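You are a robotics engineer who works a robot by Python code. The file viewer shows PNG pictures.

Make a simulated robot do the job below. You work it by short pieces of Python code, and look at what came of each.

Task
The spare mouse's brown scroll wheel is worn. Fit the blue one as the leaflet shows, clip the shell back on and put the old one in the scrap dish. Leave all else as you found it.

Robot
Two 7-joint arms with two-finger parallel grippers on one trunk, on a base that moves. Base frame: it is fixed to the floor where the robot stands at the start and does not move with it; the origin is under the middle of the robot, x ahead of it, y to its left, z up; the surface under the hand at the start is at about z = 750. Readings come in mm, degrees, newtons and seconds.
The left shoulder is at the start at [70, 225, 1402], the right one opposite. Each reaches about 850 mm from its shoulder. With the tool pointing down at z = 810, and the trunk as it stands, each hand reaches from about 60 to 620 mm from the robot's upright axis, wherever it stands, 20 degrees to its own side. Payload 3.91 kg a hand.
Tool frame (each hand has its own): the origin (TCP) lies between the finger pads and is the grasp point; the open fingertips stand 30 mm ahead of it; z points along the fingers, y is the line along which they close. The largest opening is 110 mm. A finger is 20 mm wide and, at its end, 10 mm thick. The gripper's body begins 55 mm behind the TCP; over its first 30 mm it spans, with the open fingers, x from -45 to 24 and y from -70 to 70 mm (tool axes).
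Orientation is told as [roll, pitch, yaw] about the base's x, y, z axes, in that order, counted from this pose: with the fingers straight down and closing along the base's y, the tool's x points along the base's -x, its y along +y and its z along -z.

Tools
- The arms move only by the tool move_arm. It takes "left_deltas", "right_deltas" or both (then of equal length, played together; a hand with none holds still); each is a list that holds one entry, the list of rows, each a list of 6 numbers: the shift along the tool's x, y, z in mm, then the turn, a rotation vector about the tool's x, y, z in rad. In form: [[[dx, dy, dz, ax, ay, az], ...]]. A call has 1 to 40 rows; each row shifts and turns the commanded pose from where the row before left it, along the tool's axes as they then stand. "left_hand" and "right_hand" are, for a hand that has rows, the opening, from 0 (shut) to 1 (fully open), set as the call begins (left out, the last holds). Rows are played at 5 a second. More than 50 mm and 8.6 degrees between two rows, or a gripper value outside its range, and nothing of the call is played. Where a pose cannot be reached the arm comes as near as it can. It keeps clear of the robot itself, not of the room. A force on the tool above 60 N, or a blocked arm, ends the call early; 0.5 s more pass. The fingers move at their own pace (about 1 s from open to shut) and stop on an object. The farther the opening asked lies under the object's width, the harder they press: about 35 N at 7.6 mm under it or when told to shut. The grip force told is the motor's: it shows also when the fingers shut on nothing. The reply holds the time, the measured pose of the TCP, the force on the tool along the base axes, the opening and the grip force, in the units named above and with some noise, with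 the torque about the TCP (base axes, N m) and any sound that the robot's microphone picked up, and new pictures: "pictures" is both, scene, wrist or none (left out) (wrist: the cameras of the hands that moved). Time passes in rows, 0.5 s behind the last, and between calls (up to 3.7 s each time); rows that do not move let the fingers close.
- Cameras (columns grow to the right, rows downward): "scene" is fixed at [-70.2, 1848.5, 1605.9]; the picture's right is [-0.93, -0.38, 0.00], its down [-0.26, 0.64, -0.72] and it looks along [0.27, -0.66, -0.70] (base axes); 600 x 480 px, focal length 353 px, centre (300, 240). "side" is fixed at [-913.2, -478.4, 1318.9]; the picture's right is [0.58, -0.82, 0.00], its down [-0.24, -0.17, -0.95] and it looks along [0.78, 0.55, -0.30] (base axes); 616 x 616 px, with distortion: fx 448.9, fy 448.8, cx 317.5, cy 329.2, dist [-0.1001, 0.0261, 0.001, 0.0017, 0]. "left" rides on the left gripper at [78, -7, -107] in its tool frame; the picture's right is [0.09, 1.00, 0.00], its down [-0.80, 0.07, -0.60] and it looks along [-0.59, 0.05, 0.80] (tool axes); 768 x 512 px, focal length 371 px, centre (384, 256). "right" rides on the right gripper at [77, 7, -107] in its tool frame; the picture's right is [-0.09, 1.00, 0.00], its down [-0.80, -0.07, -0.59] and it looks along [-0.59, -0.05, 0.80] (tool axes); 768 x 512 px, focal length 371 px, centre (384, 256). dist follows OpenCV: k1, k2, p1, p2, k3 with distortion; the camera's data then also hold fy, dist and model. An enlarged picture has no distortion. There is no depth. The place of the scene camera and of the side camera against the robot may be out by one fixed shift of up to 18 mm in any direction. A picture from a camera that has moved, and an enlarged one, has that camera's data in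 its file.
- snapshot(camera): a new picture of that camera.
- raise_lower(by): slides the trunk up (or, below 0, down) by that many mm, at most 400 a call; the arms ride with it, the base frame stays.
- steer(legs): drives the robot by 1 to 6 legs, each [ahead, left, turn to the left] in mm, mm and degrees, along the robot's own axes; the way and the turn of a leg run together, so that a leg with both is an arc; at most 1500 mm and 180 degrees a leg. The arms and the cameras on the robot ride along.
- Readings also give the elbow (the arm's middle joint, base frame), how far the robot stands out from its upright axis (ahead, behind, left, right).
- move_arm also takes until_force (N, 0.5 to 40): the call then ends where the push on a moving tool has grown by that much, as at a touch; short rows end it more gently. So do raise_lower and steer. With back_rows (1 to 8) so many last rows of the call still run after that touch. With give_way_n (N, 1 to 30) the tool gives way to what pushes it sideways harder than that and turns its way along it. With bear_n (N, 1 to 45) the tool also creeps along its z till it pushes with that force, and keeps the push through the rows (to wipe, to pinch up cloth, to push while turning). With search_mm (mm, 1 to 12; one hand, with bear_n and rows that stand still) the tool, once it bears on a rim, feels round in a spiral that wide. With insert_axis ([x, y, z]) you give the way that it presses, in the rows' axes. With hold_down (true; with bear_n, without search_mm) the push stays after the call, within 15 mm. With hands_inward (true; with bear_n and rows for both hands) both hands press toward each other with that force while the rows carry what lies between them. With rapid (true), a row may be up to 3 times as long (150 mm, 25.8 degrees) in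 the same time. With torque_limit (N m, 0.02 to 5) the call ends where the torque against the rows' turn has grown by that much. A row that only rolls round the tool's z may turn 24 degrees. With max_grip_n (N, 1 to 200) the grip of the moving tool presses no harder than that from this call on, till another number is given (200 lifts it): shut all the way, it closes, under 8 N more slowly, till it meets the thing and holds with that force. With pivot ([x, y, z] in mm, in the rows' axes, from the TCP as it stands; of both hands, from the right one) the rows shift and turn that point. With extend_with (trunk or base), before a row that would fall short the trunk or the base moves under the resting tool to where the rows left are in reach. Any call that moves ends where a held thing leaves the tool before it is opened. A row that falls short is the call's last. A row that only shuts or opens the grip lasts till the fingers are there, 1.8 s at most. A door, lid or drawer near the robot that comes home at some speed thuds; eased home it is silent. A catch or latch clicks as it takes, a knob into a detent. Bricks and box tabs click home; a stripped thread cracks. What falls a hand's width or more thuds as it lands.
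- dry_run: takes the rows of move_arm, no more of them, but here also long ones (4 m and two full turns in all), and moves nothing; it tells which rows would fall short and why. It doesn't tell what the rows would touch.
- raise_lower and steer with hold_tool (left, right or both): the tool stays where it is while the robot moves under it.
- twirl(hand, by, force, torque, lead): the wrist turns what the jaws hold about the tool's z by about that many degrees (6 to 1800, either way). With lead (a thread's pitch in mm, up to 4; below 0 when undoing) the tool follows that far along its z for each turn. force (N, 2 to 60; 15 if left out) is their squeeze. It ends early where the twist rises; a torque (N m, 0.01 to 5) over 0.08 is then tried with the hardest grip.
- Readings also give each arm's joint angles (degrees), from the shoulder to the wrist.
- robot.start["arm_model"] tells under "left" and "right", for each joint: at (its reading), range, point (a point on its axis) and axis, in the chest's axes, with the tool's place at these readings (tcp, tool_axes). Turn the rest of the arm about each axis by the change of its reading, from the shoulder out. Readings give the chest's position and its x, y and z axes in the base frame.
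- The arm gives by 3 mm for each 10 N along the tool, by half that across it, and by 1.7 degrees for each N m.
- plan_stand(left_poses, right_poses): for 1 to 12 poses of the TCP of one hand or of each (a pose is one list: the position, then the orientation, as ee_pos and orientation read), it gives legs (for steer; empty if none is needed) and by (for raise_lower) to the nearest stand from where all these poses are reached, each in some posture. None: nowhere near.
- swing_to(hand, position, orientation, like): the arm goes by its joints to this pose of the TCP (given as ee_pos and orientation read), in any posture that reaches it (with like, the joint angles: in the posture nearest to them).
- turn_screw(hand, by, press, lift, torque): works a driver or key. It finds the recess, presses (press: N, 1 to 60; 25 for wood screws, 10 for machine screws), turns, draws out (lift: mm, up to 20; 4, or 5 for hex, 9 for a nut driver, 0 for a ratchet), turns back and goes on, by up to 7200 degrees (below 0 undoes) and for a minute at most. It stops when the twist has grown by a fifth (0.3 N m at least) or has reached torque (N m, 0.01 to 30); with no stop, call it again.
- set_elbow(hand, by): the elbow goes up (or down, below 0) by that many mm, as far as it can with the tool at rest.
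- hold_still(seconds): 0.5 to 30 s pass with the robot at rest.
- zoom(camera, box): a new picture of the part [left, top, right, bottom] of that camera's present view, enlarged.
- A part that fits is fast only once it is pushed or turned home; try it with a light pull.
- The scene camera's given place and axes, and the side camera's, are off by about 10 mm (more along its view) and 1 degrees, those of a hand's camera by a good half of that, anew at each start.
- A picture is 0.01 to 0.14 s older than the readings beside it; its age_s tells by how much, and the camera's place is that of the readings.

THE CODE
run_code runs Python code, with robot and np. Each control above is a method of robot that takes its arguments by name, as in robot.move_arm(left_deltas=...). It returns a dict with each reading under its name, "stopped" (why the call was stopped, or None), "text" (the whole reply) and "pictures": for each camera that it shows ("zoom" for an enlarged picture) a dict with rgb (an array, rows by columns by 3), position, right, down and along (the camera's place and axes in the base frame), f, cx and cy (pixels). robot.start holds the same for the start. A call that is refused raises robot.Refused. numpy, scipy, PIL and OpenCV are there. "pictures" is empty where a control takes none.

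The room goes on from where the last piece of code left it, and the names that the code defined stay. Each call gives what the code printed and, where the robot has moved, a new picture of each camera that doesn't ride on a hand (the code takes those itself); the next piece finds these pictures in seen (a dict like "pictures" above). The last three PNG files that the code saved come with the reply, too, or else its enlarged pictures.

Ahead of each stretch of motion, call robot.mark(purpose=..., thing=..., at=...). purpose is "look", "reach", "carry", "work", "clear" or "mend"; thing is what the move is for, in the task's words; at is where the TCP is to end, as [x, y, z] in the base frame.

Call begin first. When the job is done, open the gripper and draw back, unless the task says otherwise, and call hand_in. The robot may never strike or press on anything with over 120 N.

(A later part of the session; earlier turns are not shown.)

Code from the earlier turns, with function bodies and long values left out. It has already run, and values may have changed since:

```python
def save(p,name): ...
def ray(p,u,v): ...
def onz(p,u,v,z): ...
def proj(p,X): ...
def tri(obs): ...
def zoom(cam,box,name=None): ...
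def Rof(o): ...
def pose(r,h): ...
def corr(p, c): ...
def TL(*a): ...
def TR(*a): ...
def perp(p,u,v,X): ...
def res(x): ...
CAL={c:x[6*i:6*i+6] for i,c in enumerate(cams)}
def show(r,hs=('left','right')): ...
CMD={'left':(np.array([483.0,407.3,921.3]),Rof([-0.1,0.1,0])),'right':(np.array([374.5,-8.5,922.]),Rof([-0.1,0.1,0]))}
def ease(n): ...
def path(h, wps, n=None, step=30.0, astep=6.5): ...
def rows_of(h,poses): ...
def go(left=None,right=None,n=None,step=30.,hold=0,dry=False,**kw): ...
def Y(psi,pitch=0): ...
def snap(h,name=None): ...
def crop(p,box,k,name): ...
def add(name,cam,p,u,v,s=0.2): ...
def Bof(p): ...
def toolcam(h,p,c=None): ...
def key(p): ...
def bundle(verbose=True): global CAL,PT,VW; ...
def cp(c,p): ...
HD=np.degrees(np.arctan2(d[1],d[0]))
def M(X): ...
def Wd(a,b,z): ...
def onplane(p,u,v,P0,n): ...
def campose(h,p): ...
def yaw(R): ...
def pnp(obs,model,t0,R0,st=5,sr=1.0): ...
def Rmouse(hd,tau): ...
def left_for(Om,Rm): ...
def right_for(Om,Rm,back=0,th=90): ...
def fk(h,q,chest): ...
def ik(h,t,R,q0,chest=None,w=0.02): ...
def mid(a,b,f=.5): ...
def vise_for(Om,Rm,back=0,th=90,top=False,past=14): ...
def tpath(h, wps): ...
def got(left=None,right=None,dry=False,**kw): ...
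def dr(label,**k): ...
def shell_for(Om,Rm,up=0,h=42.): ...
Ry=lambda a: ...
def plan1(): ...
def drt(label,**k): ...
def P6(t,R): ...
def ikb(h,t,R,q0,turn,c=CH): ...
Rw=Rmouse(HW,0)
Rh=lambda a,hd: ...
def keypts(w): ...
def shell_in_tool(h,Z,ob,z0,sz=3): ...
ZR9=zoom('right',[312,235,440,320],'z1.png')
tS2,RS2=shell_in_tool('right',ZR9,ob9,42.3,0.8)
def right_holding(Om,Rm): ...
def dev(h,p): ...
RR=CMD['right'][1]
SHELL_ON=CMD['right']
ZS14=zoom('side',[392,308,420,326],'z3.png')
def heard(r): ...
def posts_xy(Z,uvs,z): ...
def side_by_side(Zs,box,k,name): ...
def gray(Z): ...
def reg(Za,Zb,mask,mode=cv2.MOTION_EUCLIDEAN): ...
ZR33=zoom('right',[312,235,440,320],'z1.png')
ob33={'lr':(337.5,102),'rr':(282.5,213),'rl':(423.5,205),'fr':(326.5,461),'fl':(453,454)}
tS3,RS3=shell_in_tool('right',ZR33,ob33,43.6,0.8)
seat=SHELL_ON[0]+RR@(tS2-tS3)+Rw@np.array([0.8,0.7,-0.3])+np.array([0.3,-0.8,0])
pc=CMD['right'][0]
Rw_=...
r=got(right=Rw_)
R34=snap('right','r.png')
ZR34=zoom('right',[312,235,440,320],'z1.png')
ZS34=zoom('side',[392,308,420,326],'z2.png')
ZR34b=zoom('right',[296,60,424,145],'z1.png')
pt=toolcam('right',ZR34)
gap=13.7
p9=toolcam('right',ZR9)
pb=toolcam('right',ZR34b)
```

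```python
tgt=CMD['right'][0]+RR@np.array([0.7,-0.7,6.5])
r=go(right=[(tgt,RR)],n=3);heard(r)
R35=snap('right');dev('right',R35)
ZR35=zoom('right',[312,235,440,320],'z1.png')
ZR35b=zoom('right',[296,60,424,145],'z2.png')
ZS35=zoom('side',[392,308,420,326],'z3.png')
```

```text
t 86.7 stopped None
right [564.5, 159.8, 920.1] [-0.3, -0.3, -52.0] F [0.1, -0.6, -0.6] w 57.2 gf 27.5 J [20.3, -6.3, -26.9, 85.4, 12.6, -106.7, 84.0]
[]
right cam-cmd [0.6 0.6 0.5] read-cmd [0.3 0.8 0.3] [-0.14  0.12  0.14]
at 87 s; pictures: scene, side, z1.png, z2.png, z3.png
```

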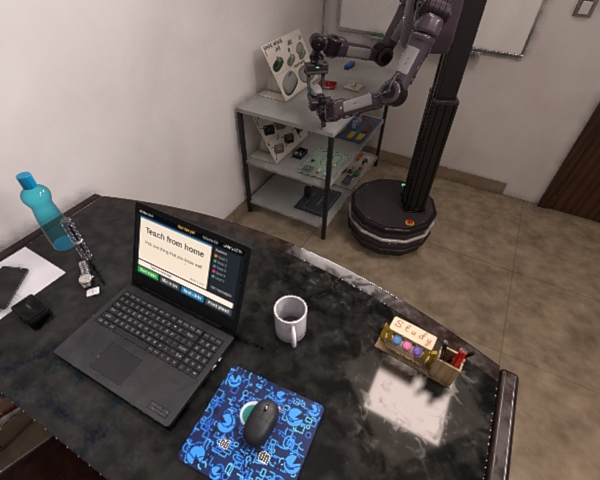

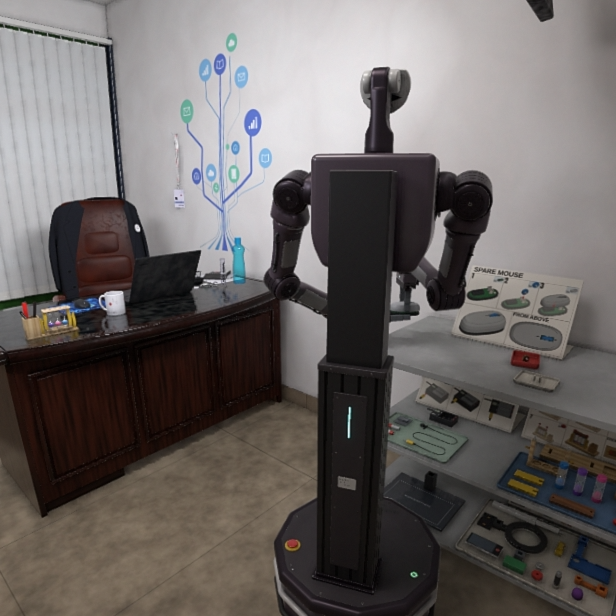

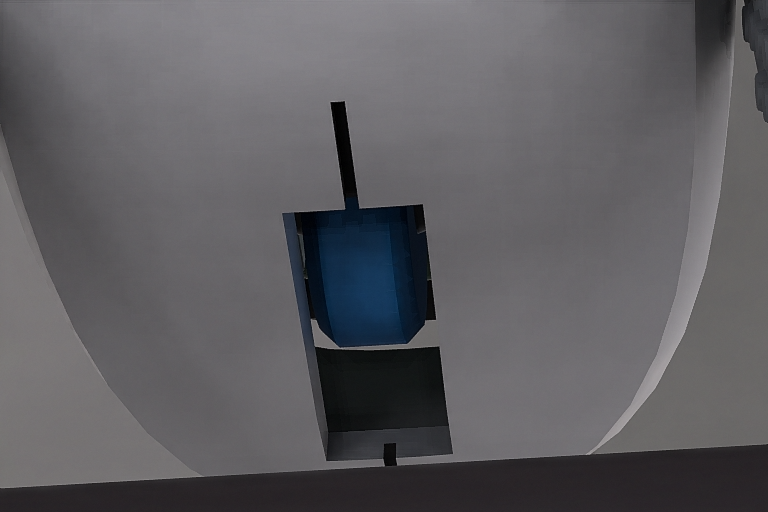

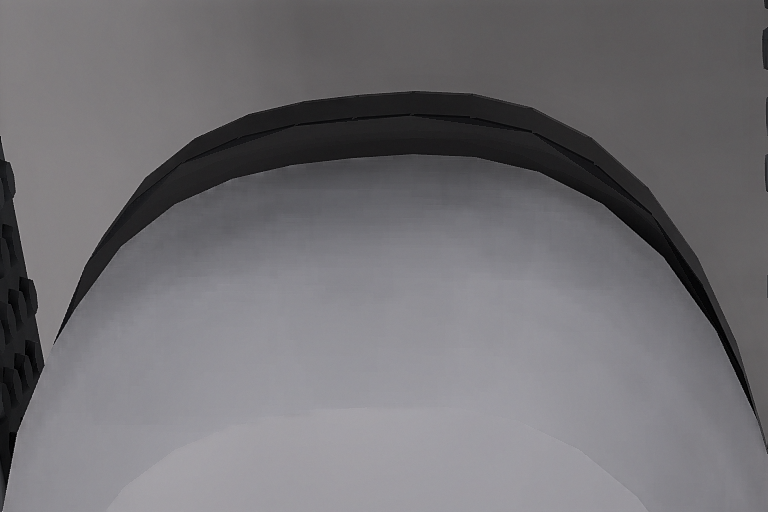

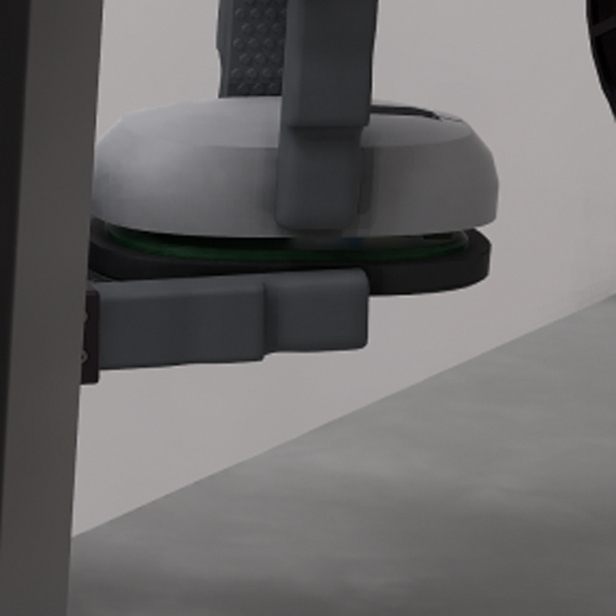

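```python
gap=7.7
pb=toolcam('right',ZR35b)
for (b_,s_) in [((412,115),(413,154)),((534,132),(541,172)),((296,125),(290,165))]:
    B_=onz(pb,*b_,43.6+gap-8.3);S_=onz(pb,*s_,43.6-8.3);print((B_-S_).round(2))
pt=toolcam('right',ZR35);print('wheel front',onz(pt,373.5,345,43.6+gap-34.9).round(2),'want',(-27.18-7.89,-0.25-0.31))
```

```text
[ 0.73 -0.33  7.7 ]
[ 0.76 -0.39  7.7 ]
[ 0.76 -0.19  7.7 ]
wheel front [-34.06  -1.04  16.4 ] want (-35.07, -0.56)
at 87 s; pictures: none, as the robot has not moved
```

```python
p1=CMD['right'][0]+RR@np.array([0.8,-0.35,0.8])
robot.mark(purpose='work',thing='clip the shell onto the base',at=(p1+[0,0,-7]).tolist())
r=got(right=[(1,p1,RR),(7,p1+[0,0,-8.6],RR)],until_force=4.0);heard(r)
R36=snap('right');dev('right',R36)
ZR36=zoom('right',[312,235,440,320],'z1.png')
ZR36b=zoom('right',[296,60,424,145],'z2.png')
ZS36=zoom('side',[392,308,420,326],'z3.png')
```

```text
right 7 max step 1.9 0.0
t 88.5 stopped None
right [563.7, 162.5, 912.9] [-0.2, 0.0, -51.9] F [-0.3, 0.4, 1.8] w 57.2 gf 27.6 J [19.7, -6.4, -26.9, 84.8, 12.7, -105.5, 83.9]
['heard: snap']
right cam-cmd [-0.5  2.8  1.3] read-cmd [0.3 3.1 2.5] [ 0.04 -0.1   0.12]
at 88 s; pictures: scene, side, z1.png, z2.png, z3.png
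```

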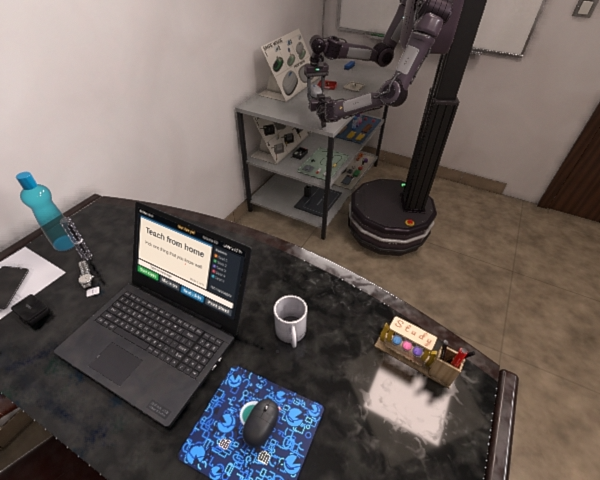

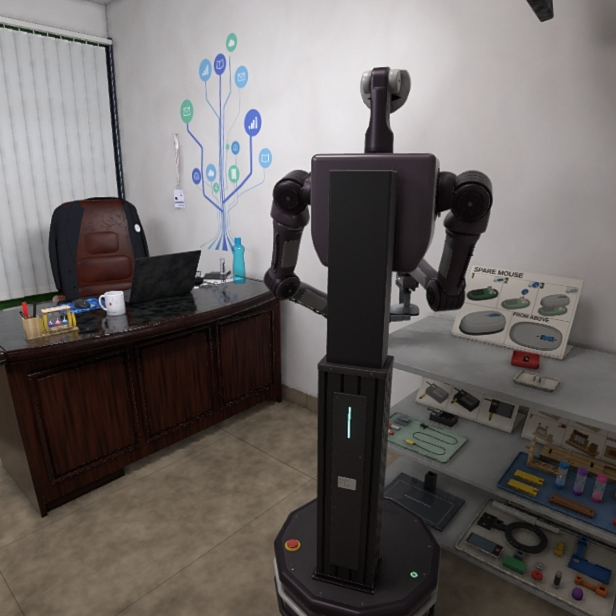

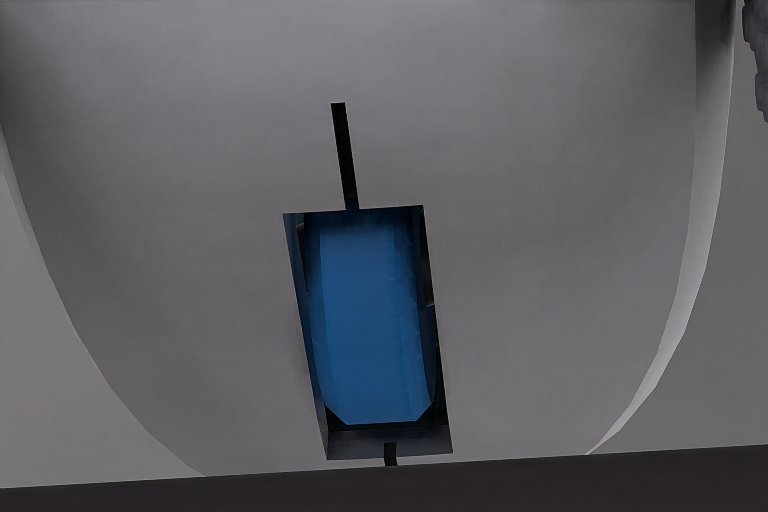

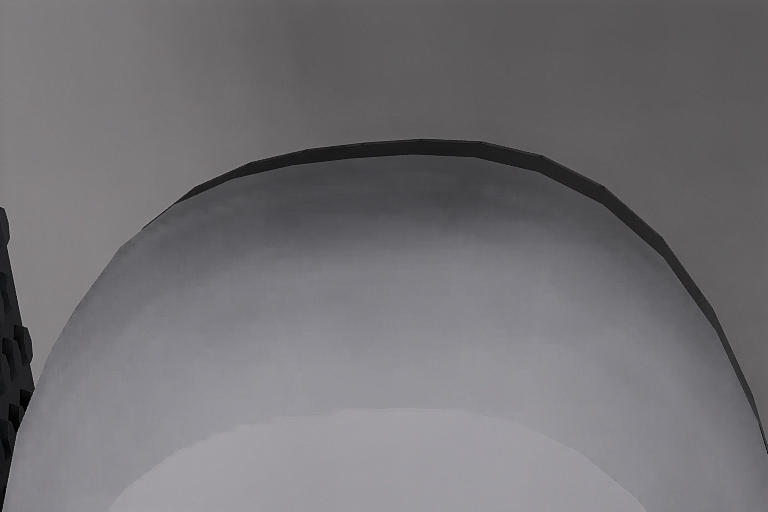

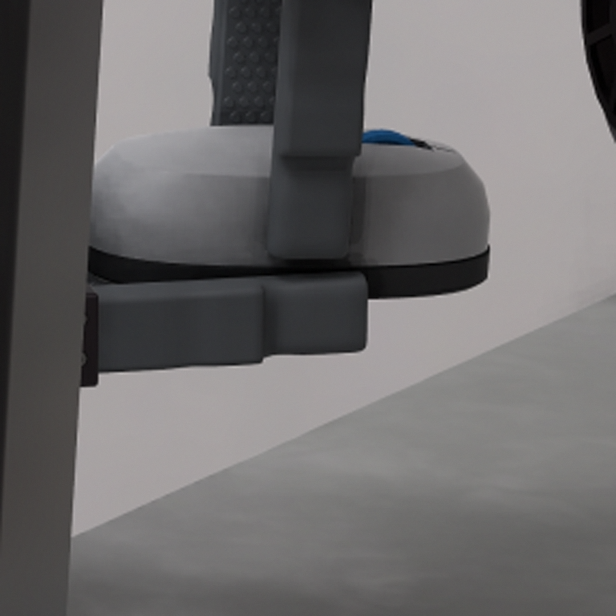

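```python
tl_,Rl_=CMD['left'];exw=Rw[:,0]
Rm0=Rmouse(HD,0);Rp=Rm0@RS3.T;home=np.array([524.4,169.8,751.])-Rp@tS3;print(home)
pc=CMD['right'][0]
Lw=[(1,tl_-8*exw,Rl_),(4,tl_-85*exw+[0,0,1],Rl_),(8,tl_-165*exw+[0,0,20],Rl_),(9,tl_-170*exw+[0,0,22],Rl_)]
Rw_=[(4,pc,RR),(6,pc+[-5,1,-18],Y(-53)),(10,home+[3,-1,32],Rp),(12,home+[0,0,8],Rp)]
got(left=Lw,right=Rw_,dry=True)
robot.mark(purpose='clear',thing='spare mouse base',at=Lw[-1][1].tolist())
r=go(left=[CMD['left']],n=1,left_hand=0.72);heard(r);show(r,['right'])
ZS37=zoom('side',[392,308,420,326],'z3.png')
```

```text
[523.44537838 171.76974738 794.58135107]
left 12 max step 29.6 0.0
right 12 max step 20.9 1.6
every row is in reach
t 89.3 stopped None
left [557.0, 172.1, 866.3] [-178.8, -86.8, 126.6] F [0.3, -0.5, -0.3] w 79.8 gf 0.1 J [17.5, 18.4, -39.5, 61.1, -36.9, 38.7, 5.4]
['left_mean force: [-0.44, 0.68, -1.45]', 'right_mean force: [0.42, -0.26, 0.19]']
t 89.3 stopped None
right [563.2, 161.4, 910.8] [-0.1, -0.2, -51.9] F [0.0, 0.3, -0.3] w 57.2 gf 27.2 J [19.7, -6.3, -27.1, 84.7, 12.7, -105.4, 84.1]
at 89 s; pictures: scene, side, z3.png
```

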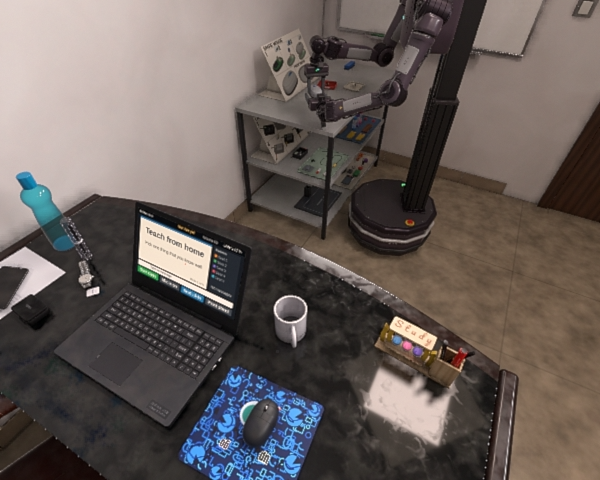

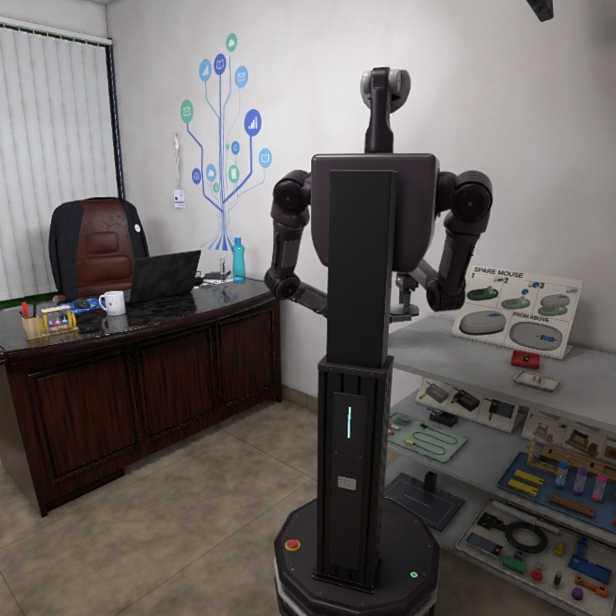

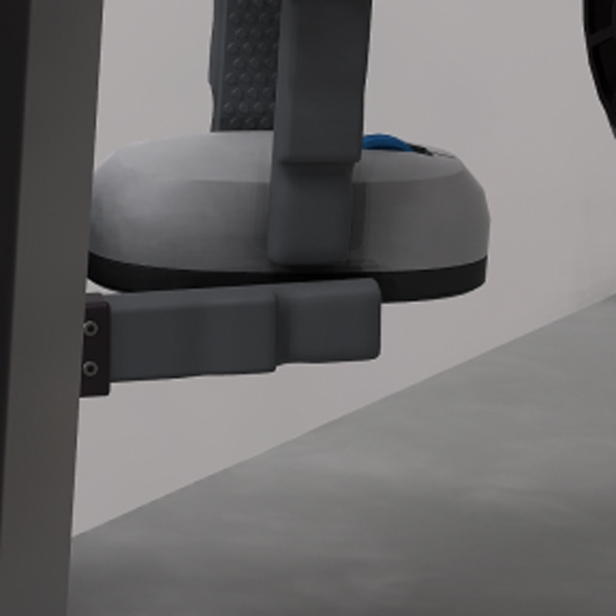

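```python
robot.mark(purpose='carry',thing='spare mouse back to its place',at=home.tolist())
r=got(left=Lw,right=Rw_);heard(r)
r=go(right=[(home+[0,0,-5],Rp)],n=5,until_force=4.0);heard(r)
R38=snap('right','r.png');dev('right',R38)
ZS38=zoom('side',[375,320,427,362],'z2.png')
```

```text
left 12 max step 29.6 0.0
right 12 max step 20.9 1.6
t 92.5 stopped None
left [451.5, 304.6, 886.0] [-178.4, -86.8, 126.2] F [0.2, 0.4, 0.1] w 79.8 gf 0.1 J [2.7, 39.4, -28.4, 77.0, -42.1, 48.7, 8.2]
right [523.1, 173.4, 801.6] [-0.3, -0.1, -59.0] F [0.0, -0.4, -0.8] w 57.2 gf 27.7 J [13.0, -7.9, -30.1, 74.1, 17.4, -89.3, 89.6]
[]
t 94.1 stopped stopped in row 5 (right hand): the force on the tool changed by as much as was asked; the commanded pose now lies on the row's line, as far along as the tool got
right [523.5, 172.3, 794.9] [-0.2, -0.1, -59.0] F [0.6, 0.0, -1.2] w 57.2 gf 27.4 J [13.0, -8.2, -29.7, 72.6, 17.3, -87.9, 89.4]
[]
right cam-cmd [-0.6  1.  -1.6] read-cmd [0. 0. 0.] [ 0.04 -0.01 -0.09]
at 94 s; pictures: scene, side, r.png, z2.png
```

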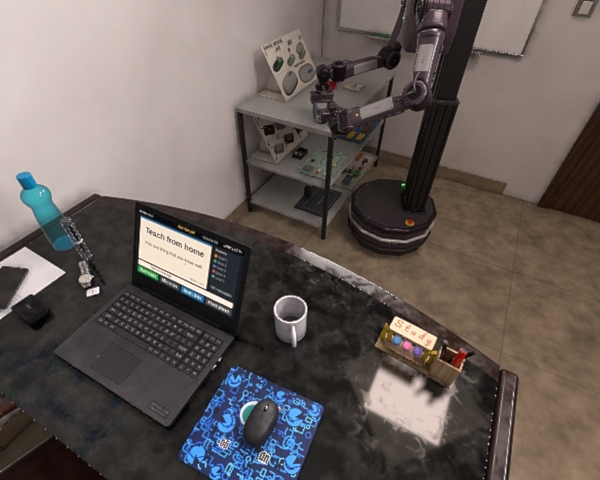

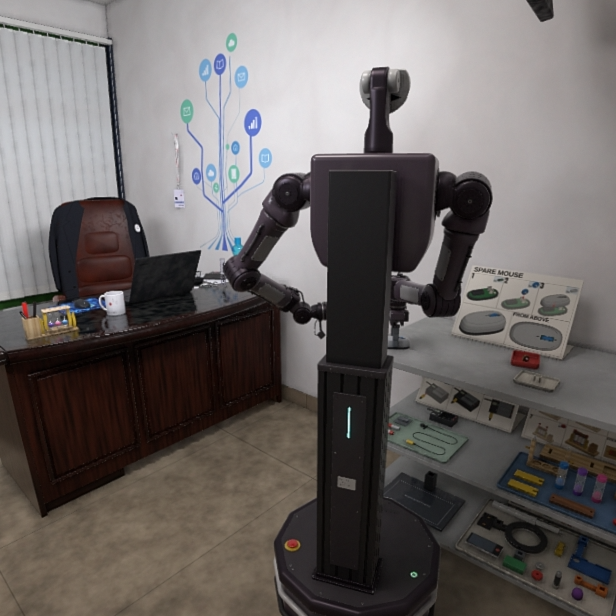

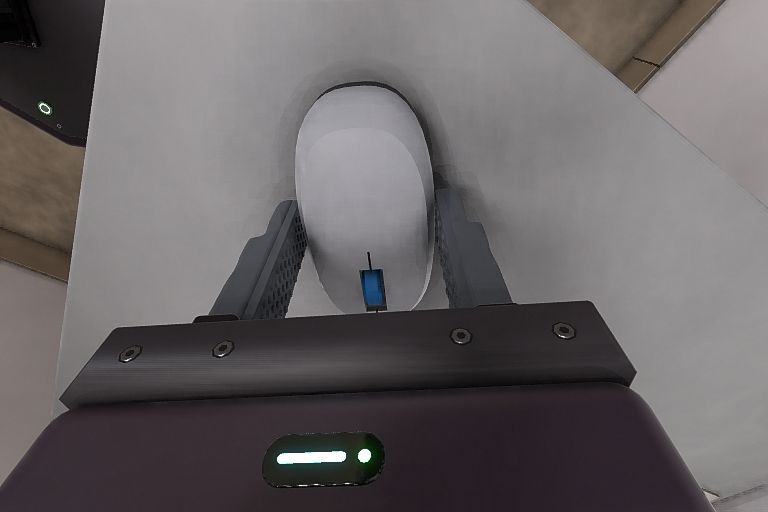

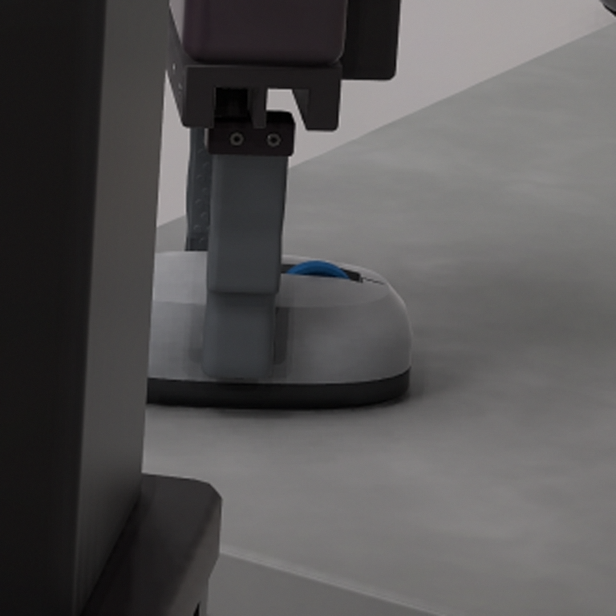

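```python
pc,Rc=CMD['right']
end=pc+np.array([-8,-35,115])
Rw_=[(3,pc,Rc),(4,pc+[0,0,8],Rc),(6,pc+[0,0,55],Rc),(9,end+[1,3,-5],Rc),(10,end,Rc)]
got(right=Rw_,dry=True)
robot.mark(purpose='clear',thing='spare mouse',at=end.tolist())
r=got(right=Rw_,right_hand=1.0);heard(r)
R39=snap('right','r.png')
uv=proj(corr(R39,CAL['right']),[528,164,775]).astype(int)
ZR39=zoom('right',[int(uv[0])-135,max(0,int(uv[1])-100),int(uv[0])+135,max(0,int(uv[1])-100)+180],'z1.png')
ZS39=zoom('side',[385,300,565,410],'z2.png')
```

```text
right 10 max step 25.9 0.0
every row is in reach
right 10 max step 25.9 0.0
t 97.6 stopped None
right [513.3, 140.3, 909.0] [-0.2, -0.2, -59.5] F [-0.8, 0.1, 0.6] w 110.0 gf 0.1 J [12.5, -0.5, -33.3, 96.3, 20.3, -108.2, 89.8]
[]
at 98 s; pictures: scene, side, r.png, z1.png, z2.png
```

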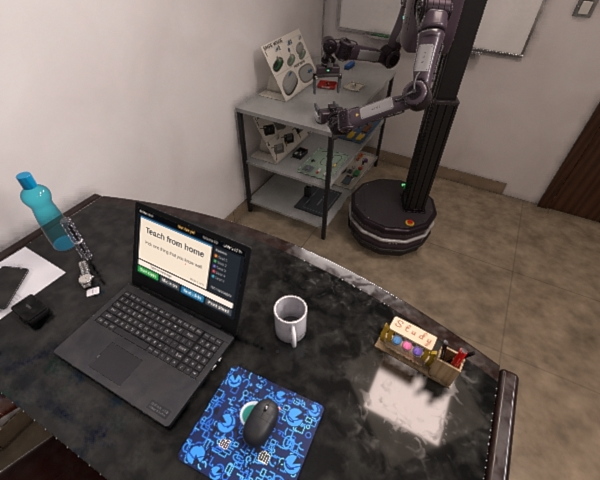

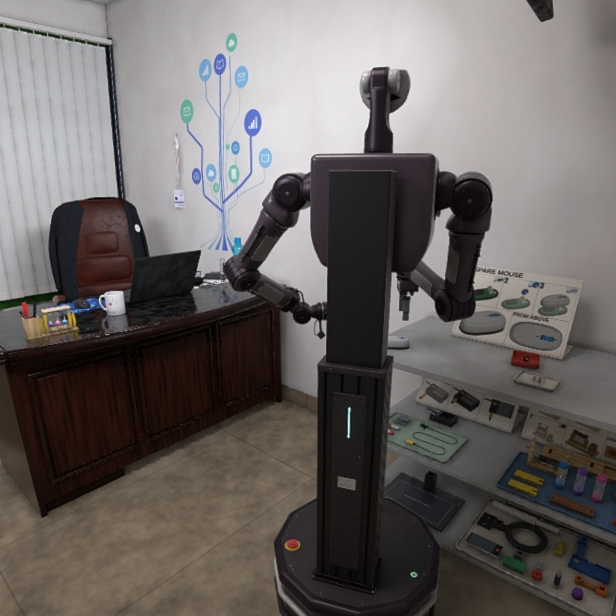

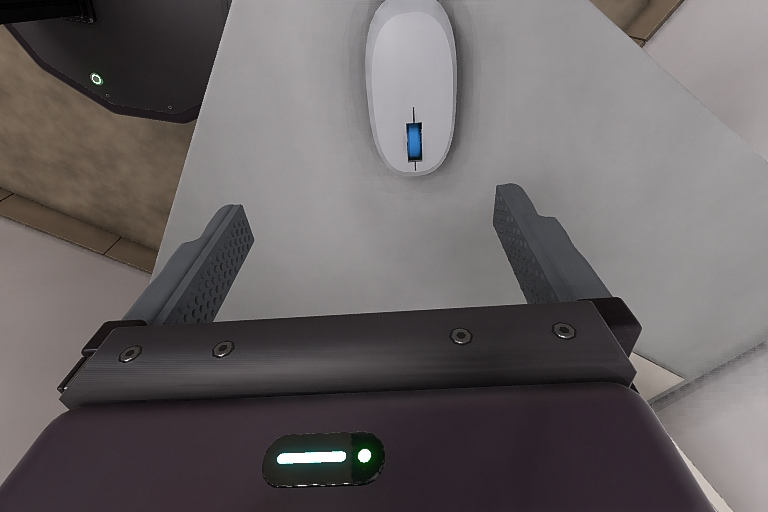

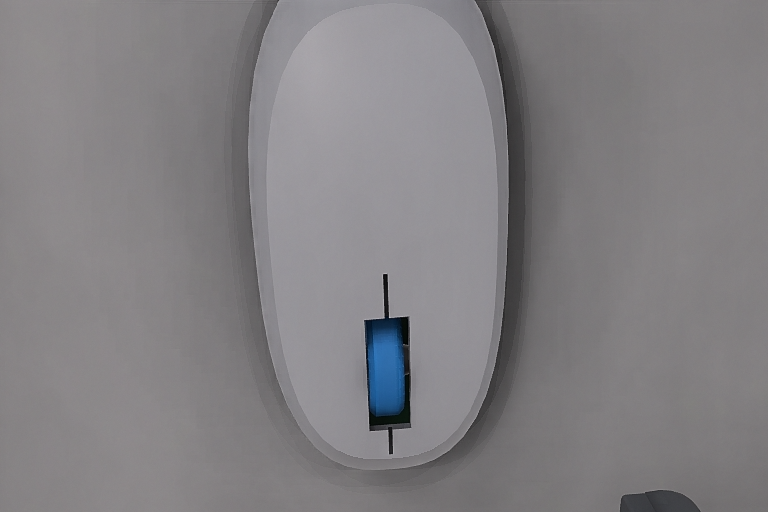

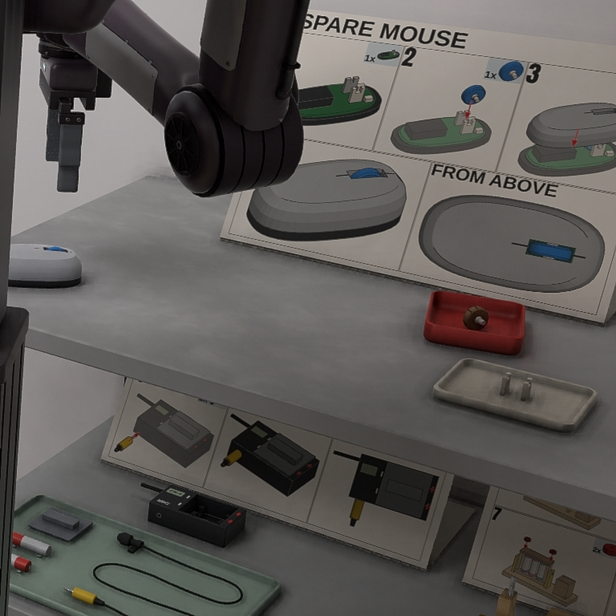

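Request:
hand_in()

```text
Handed in.
```

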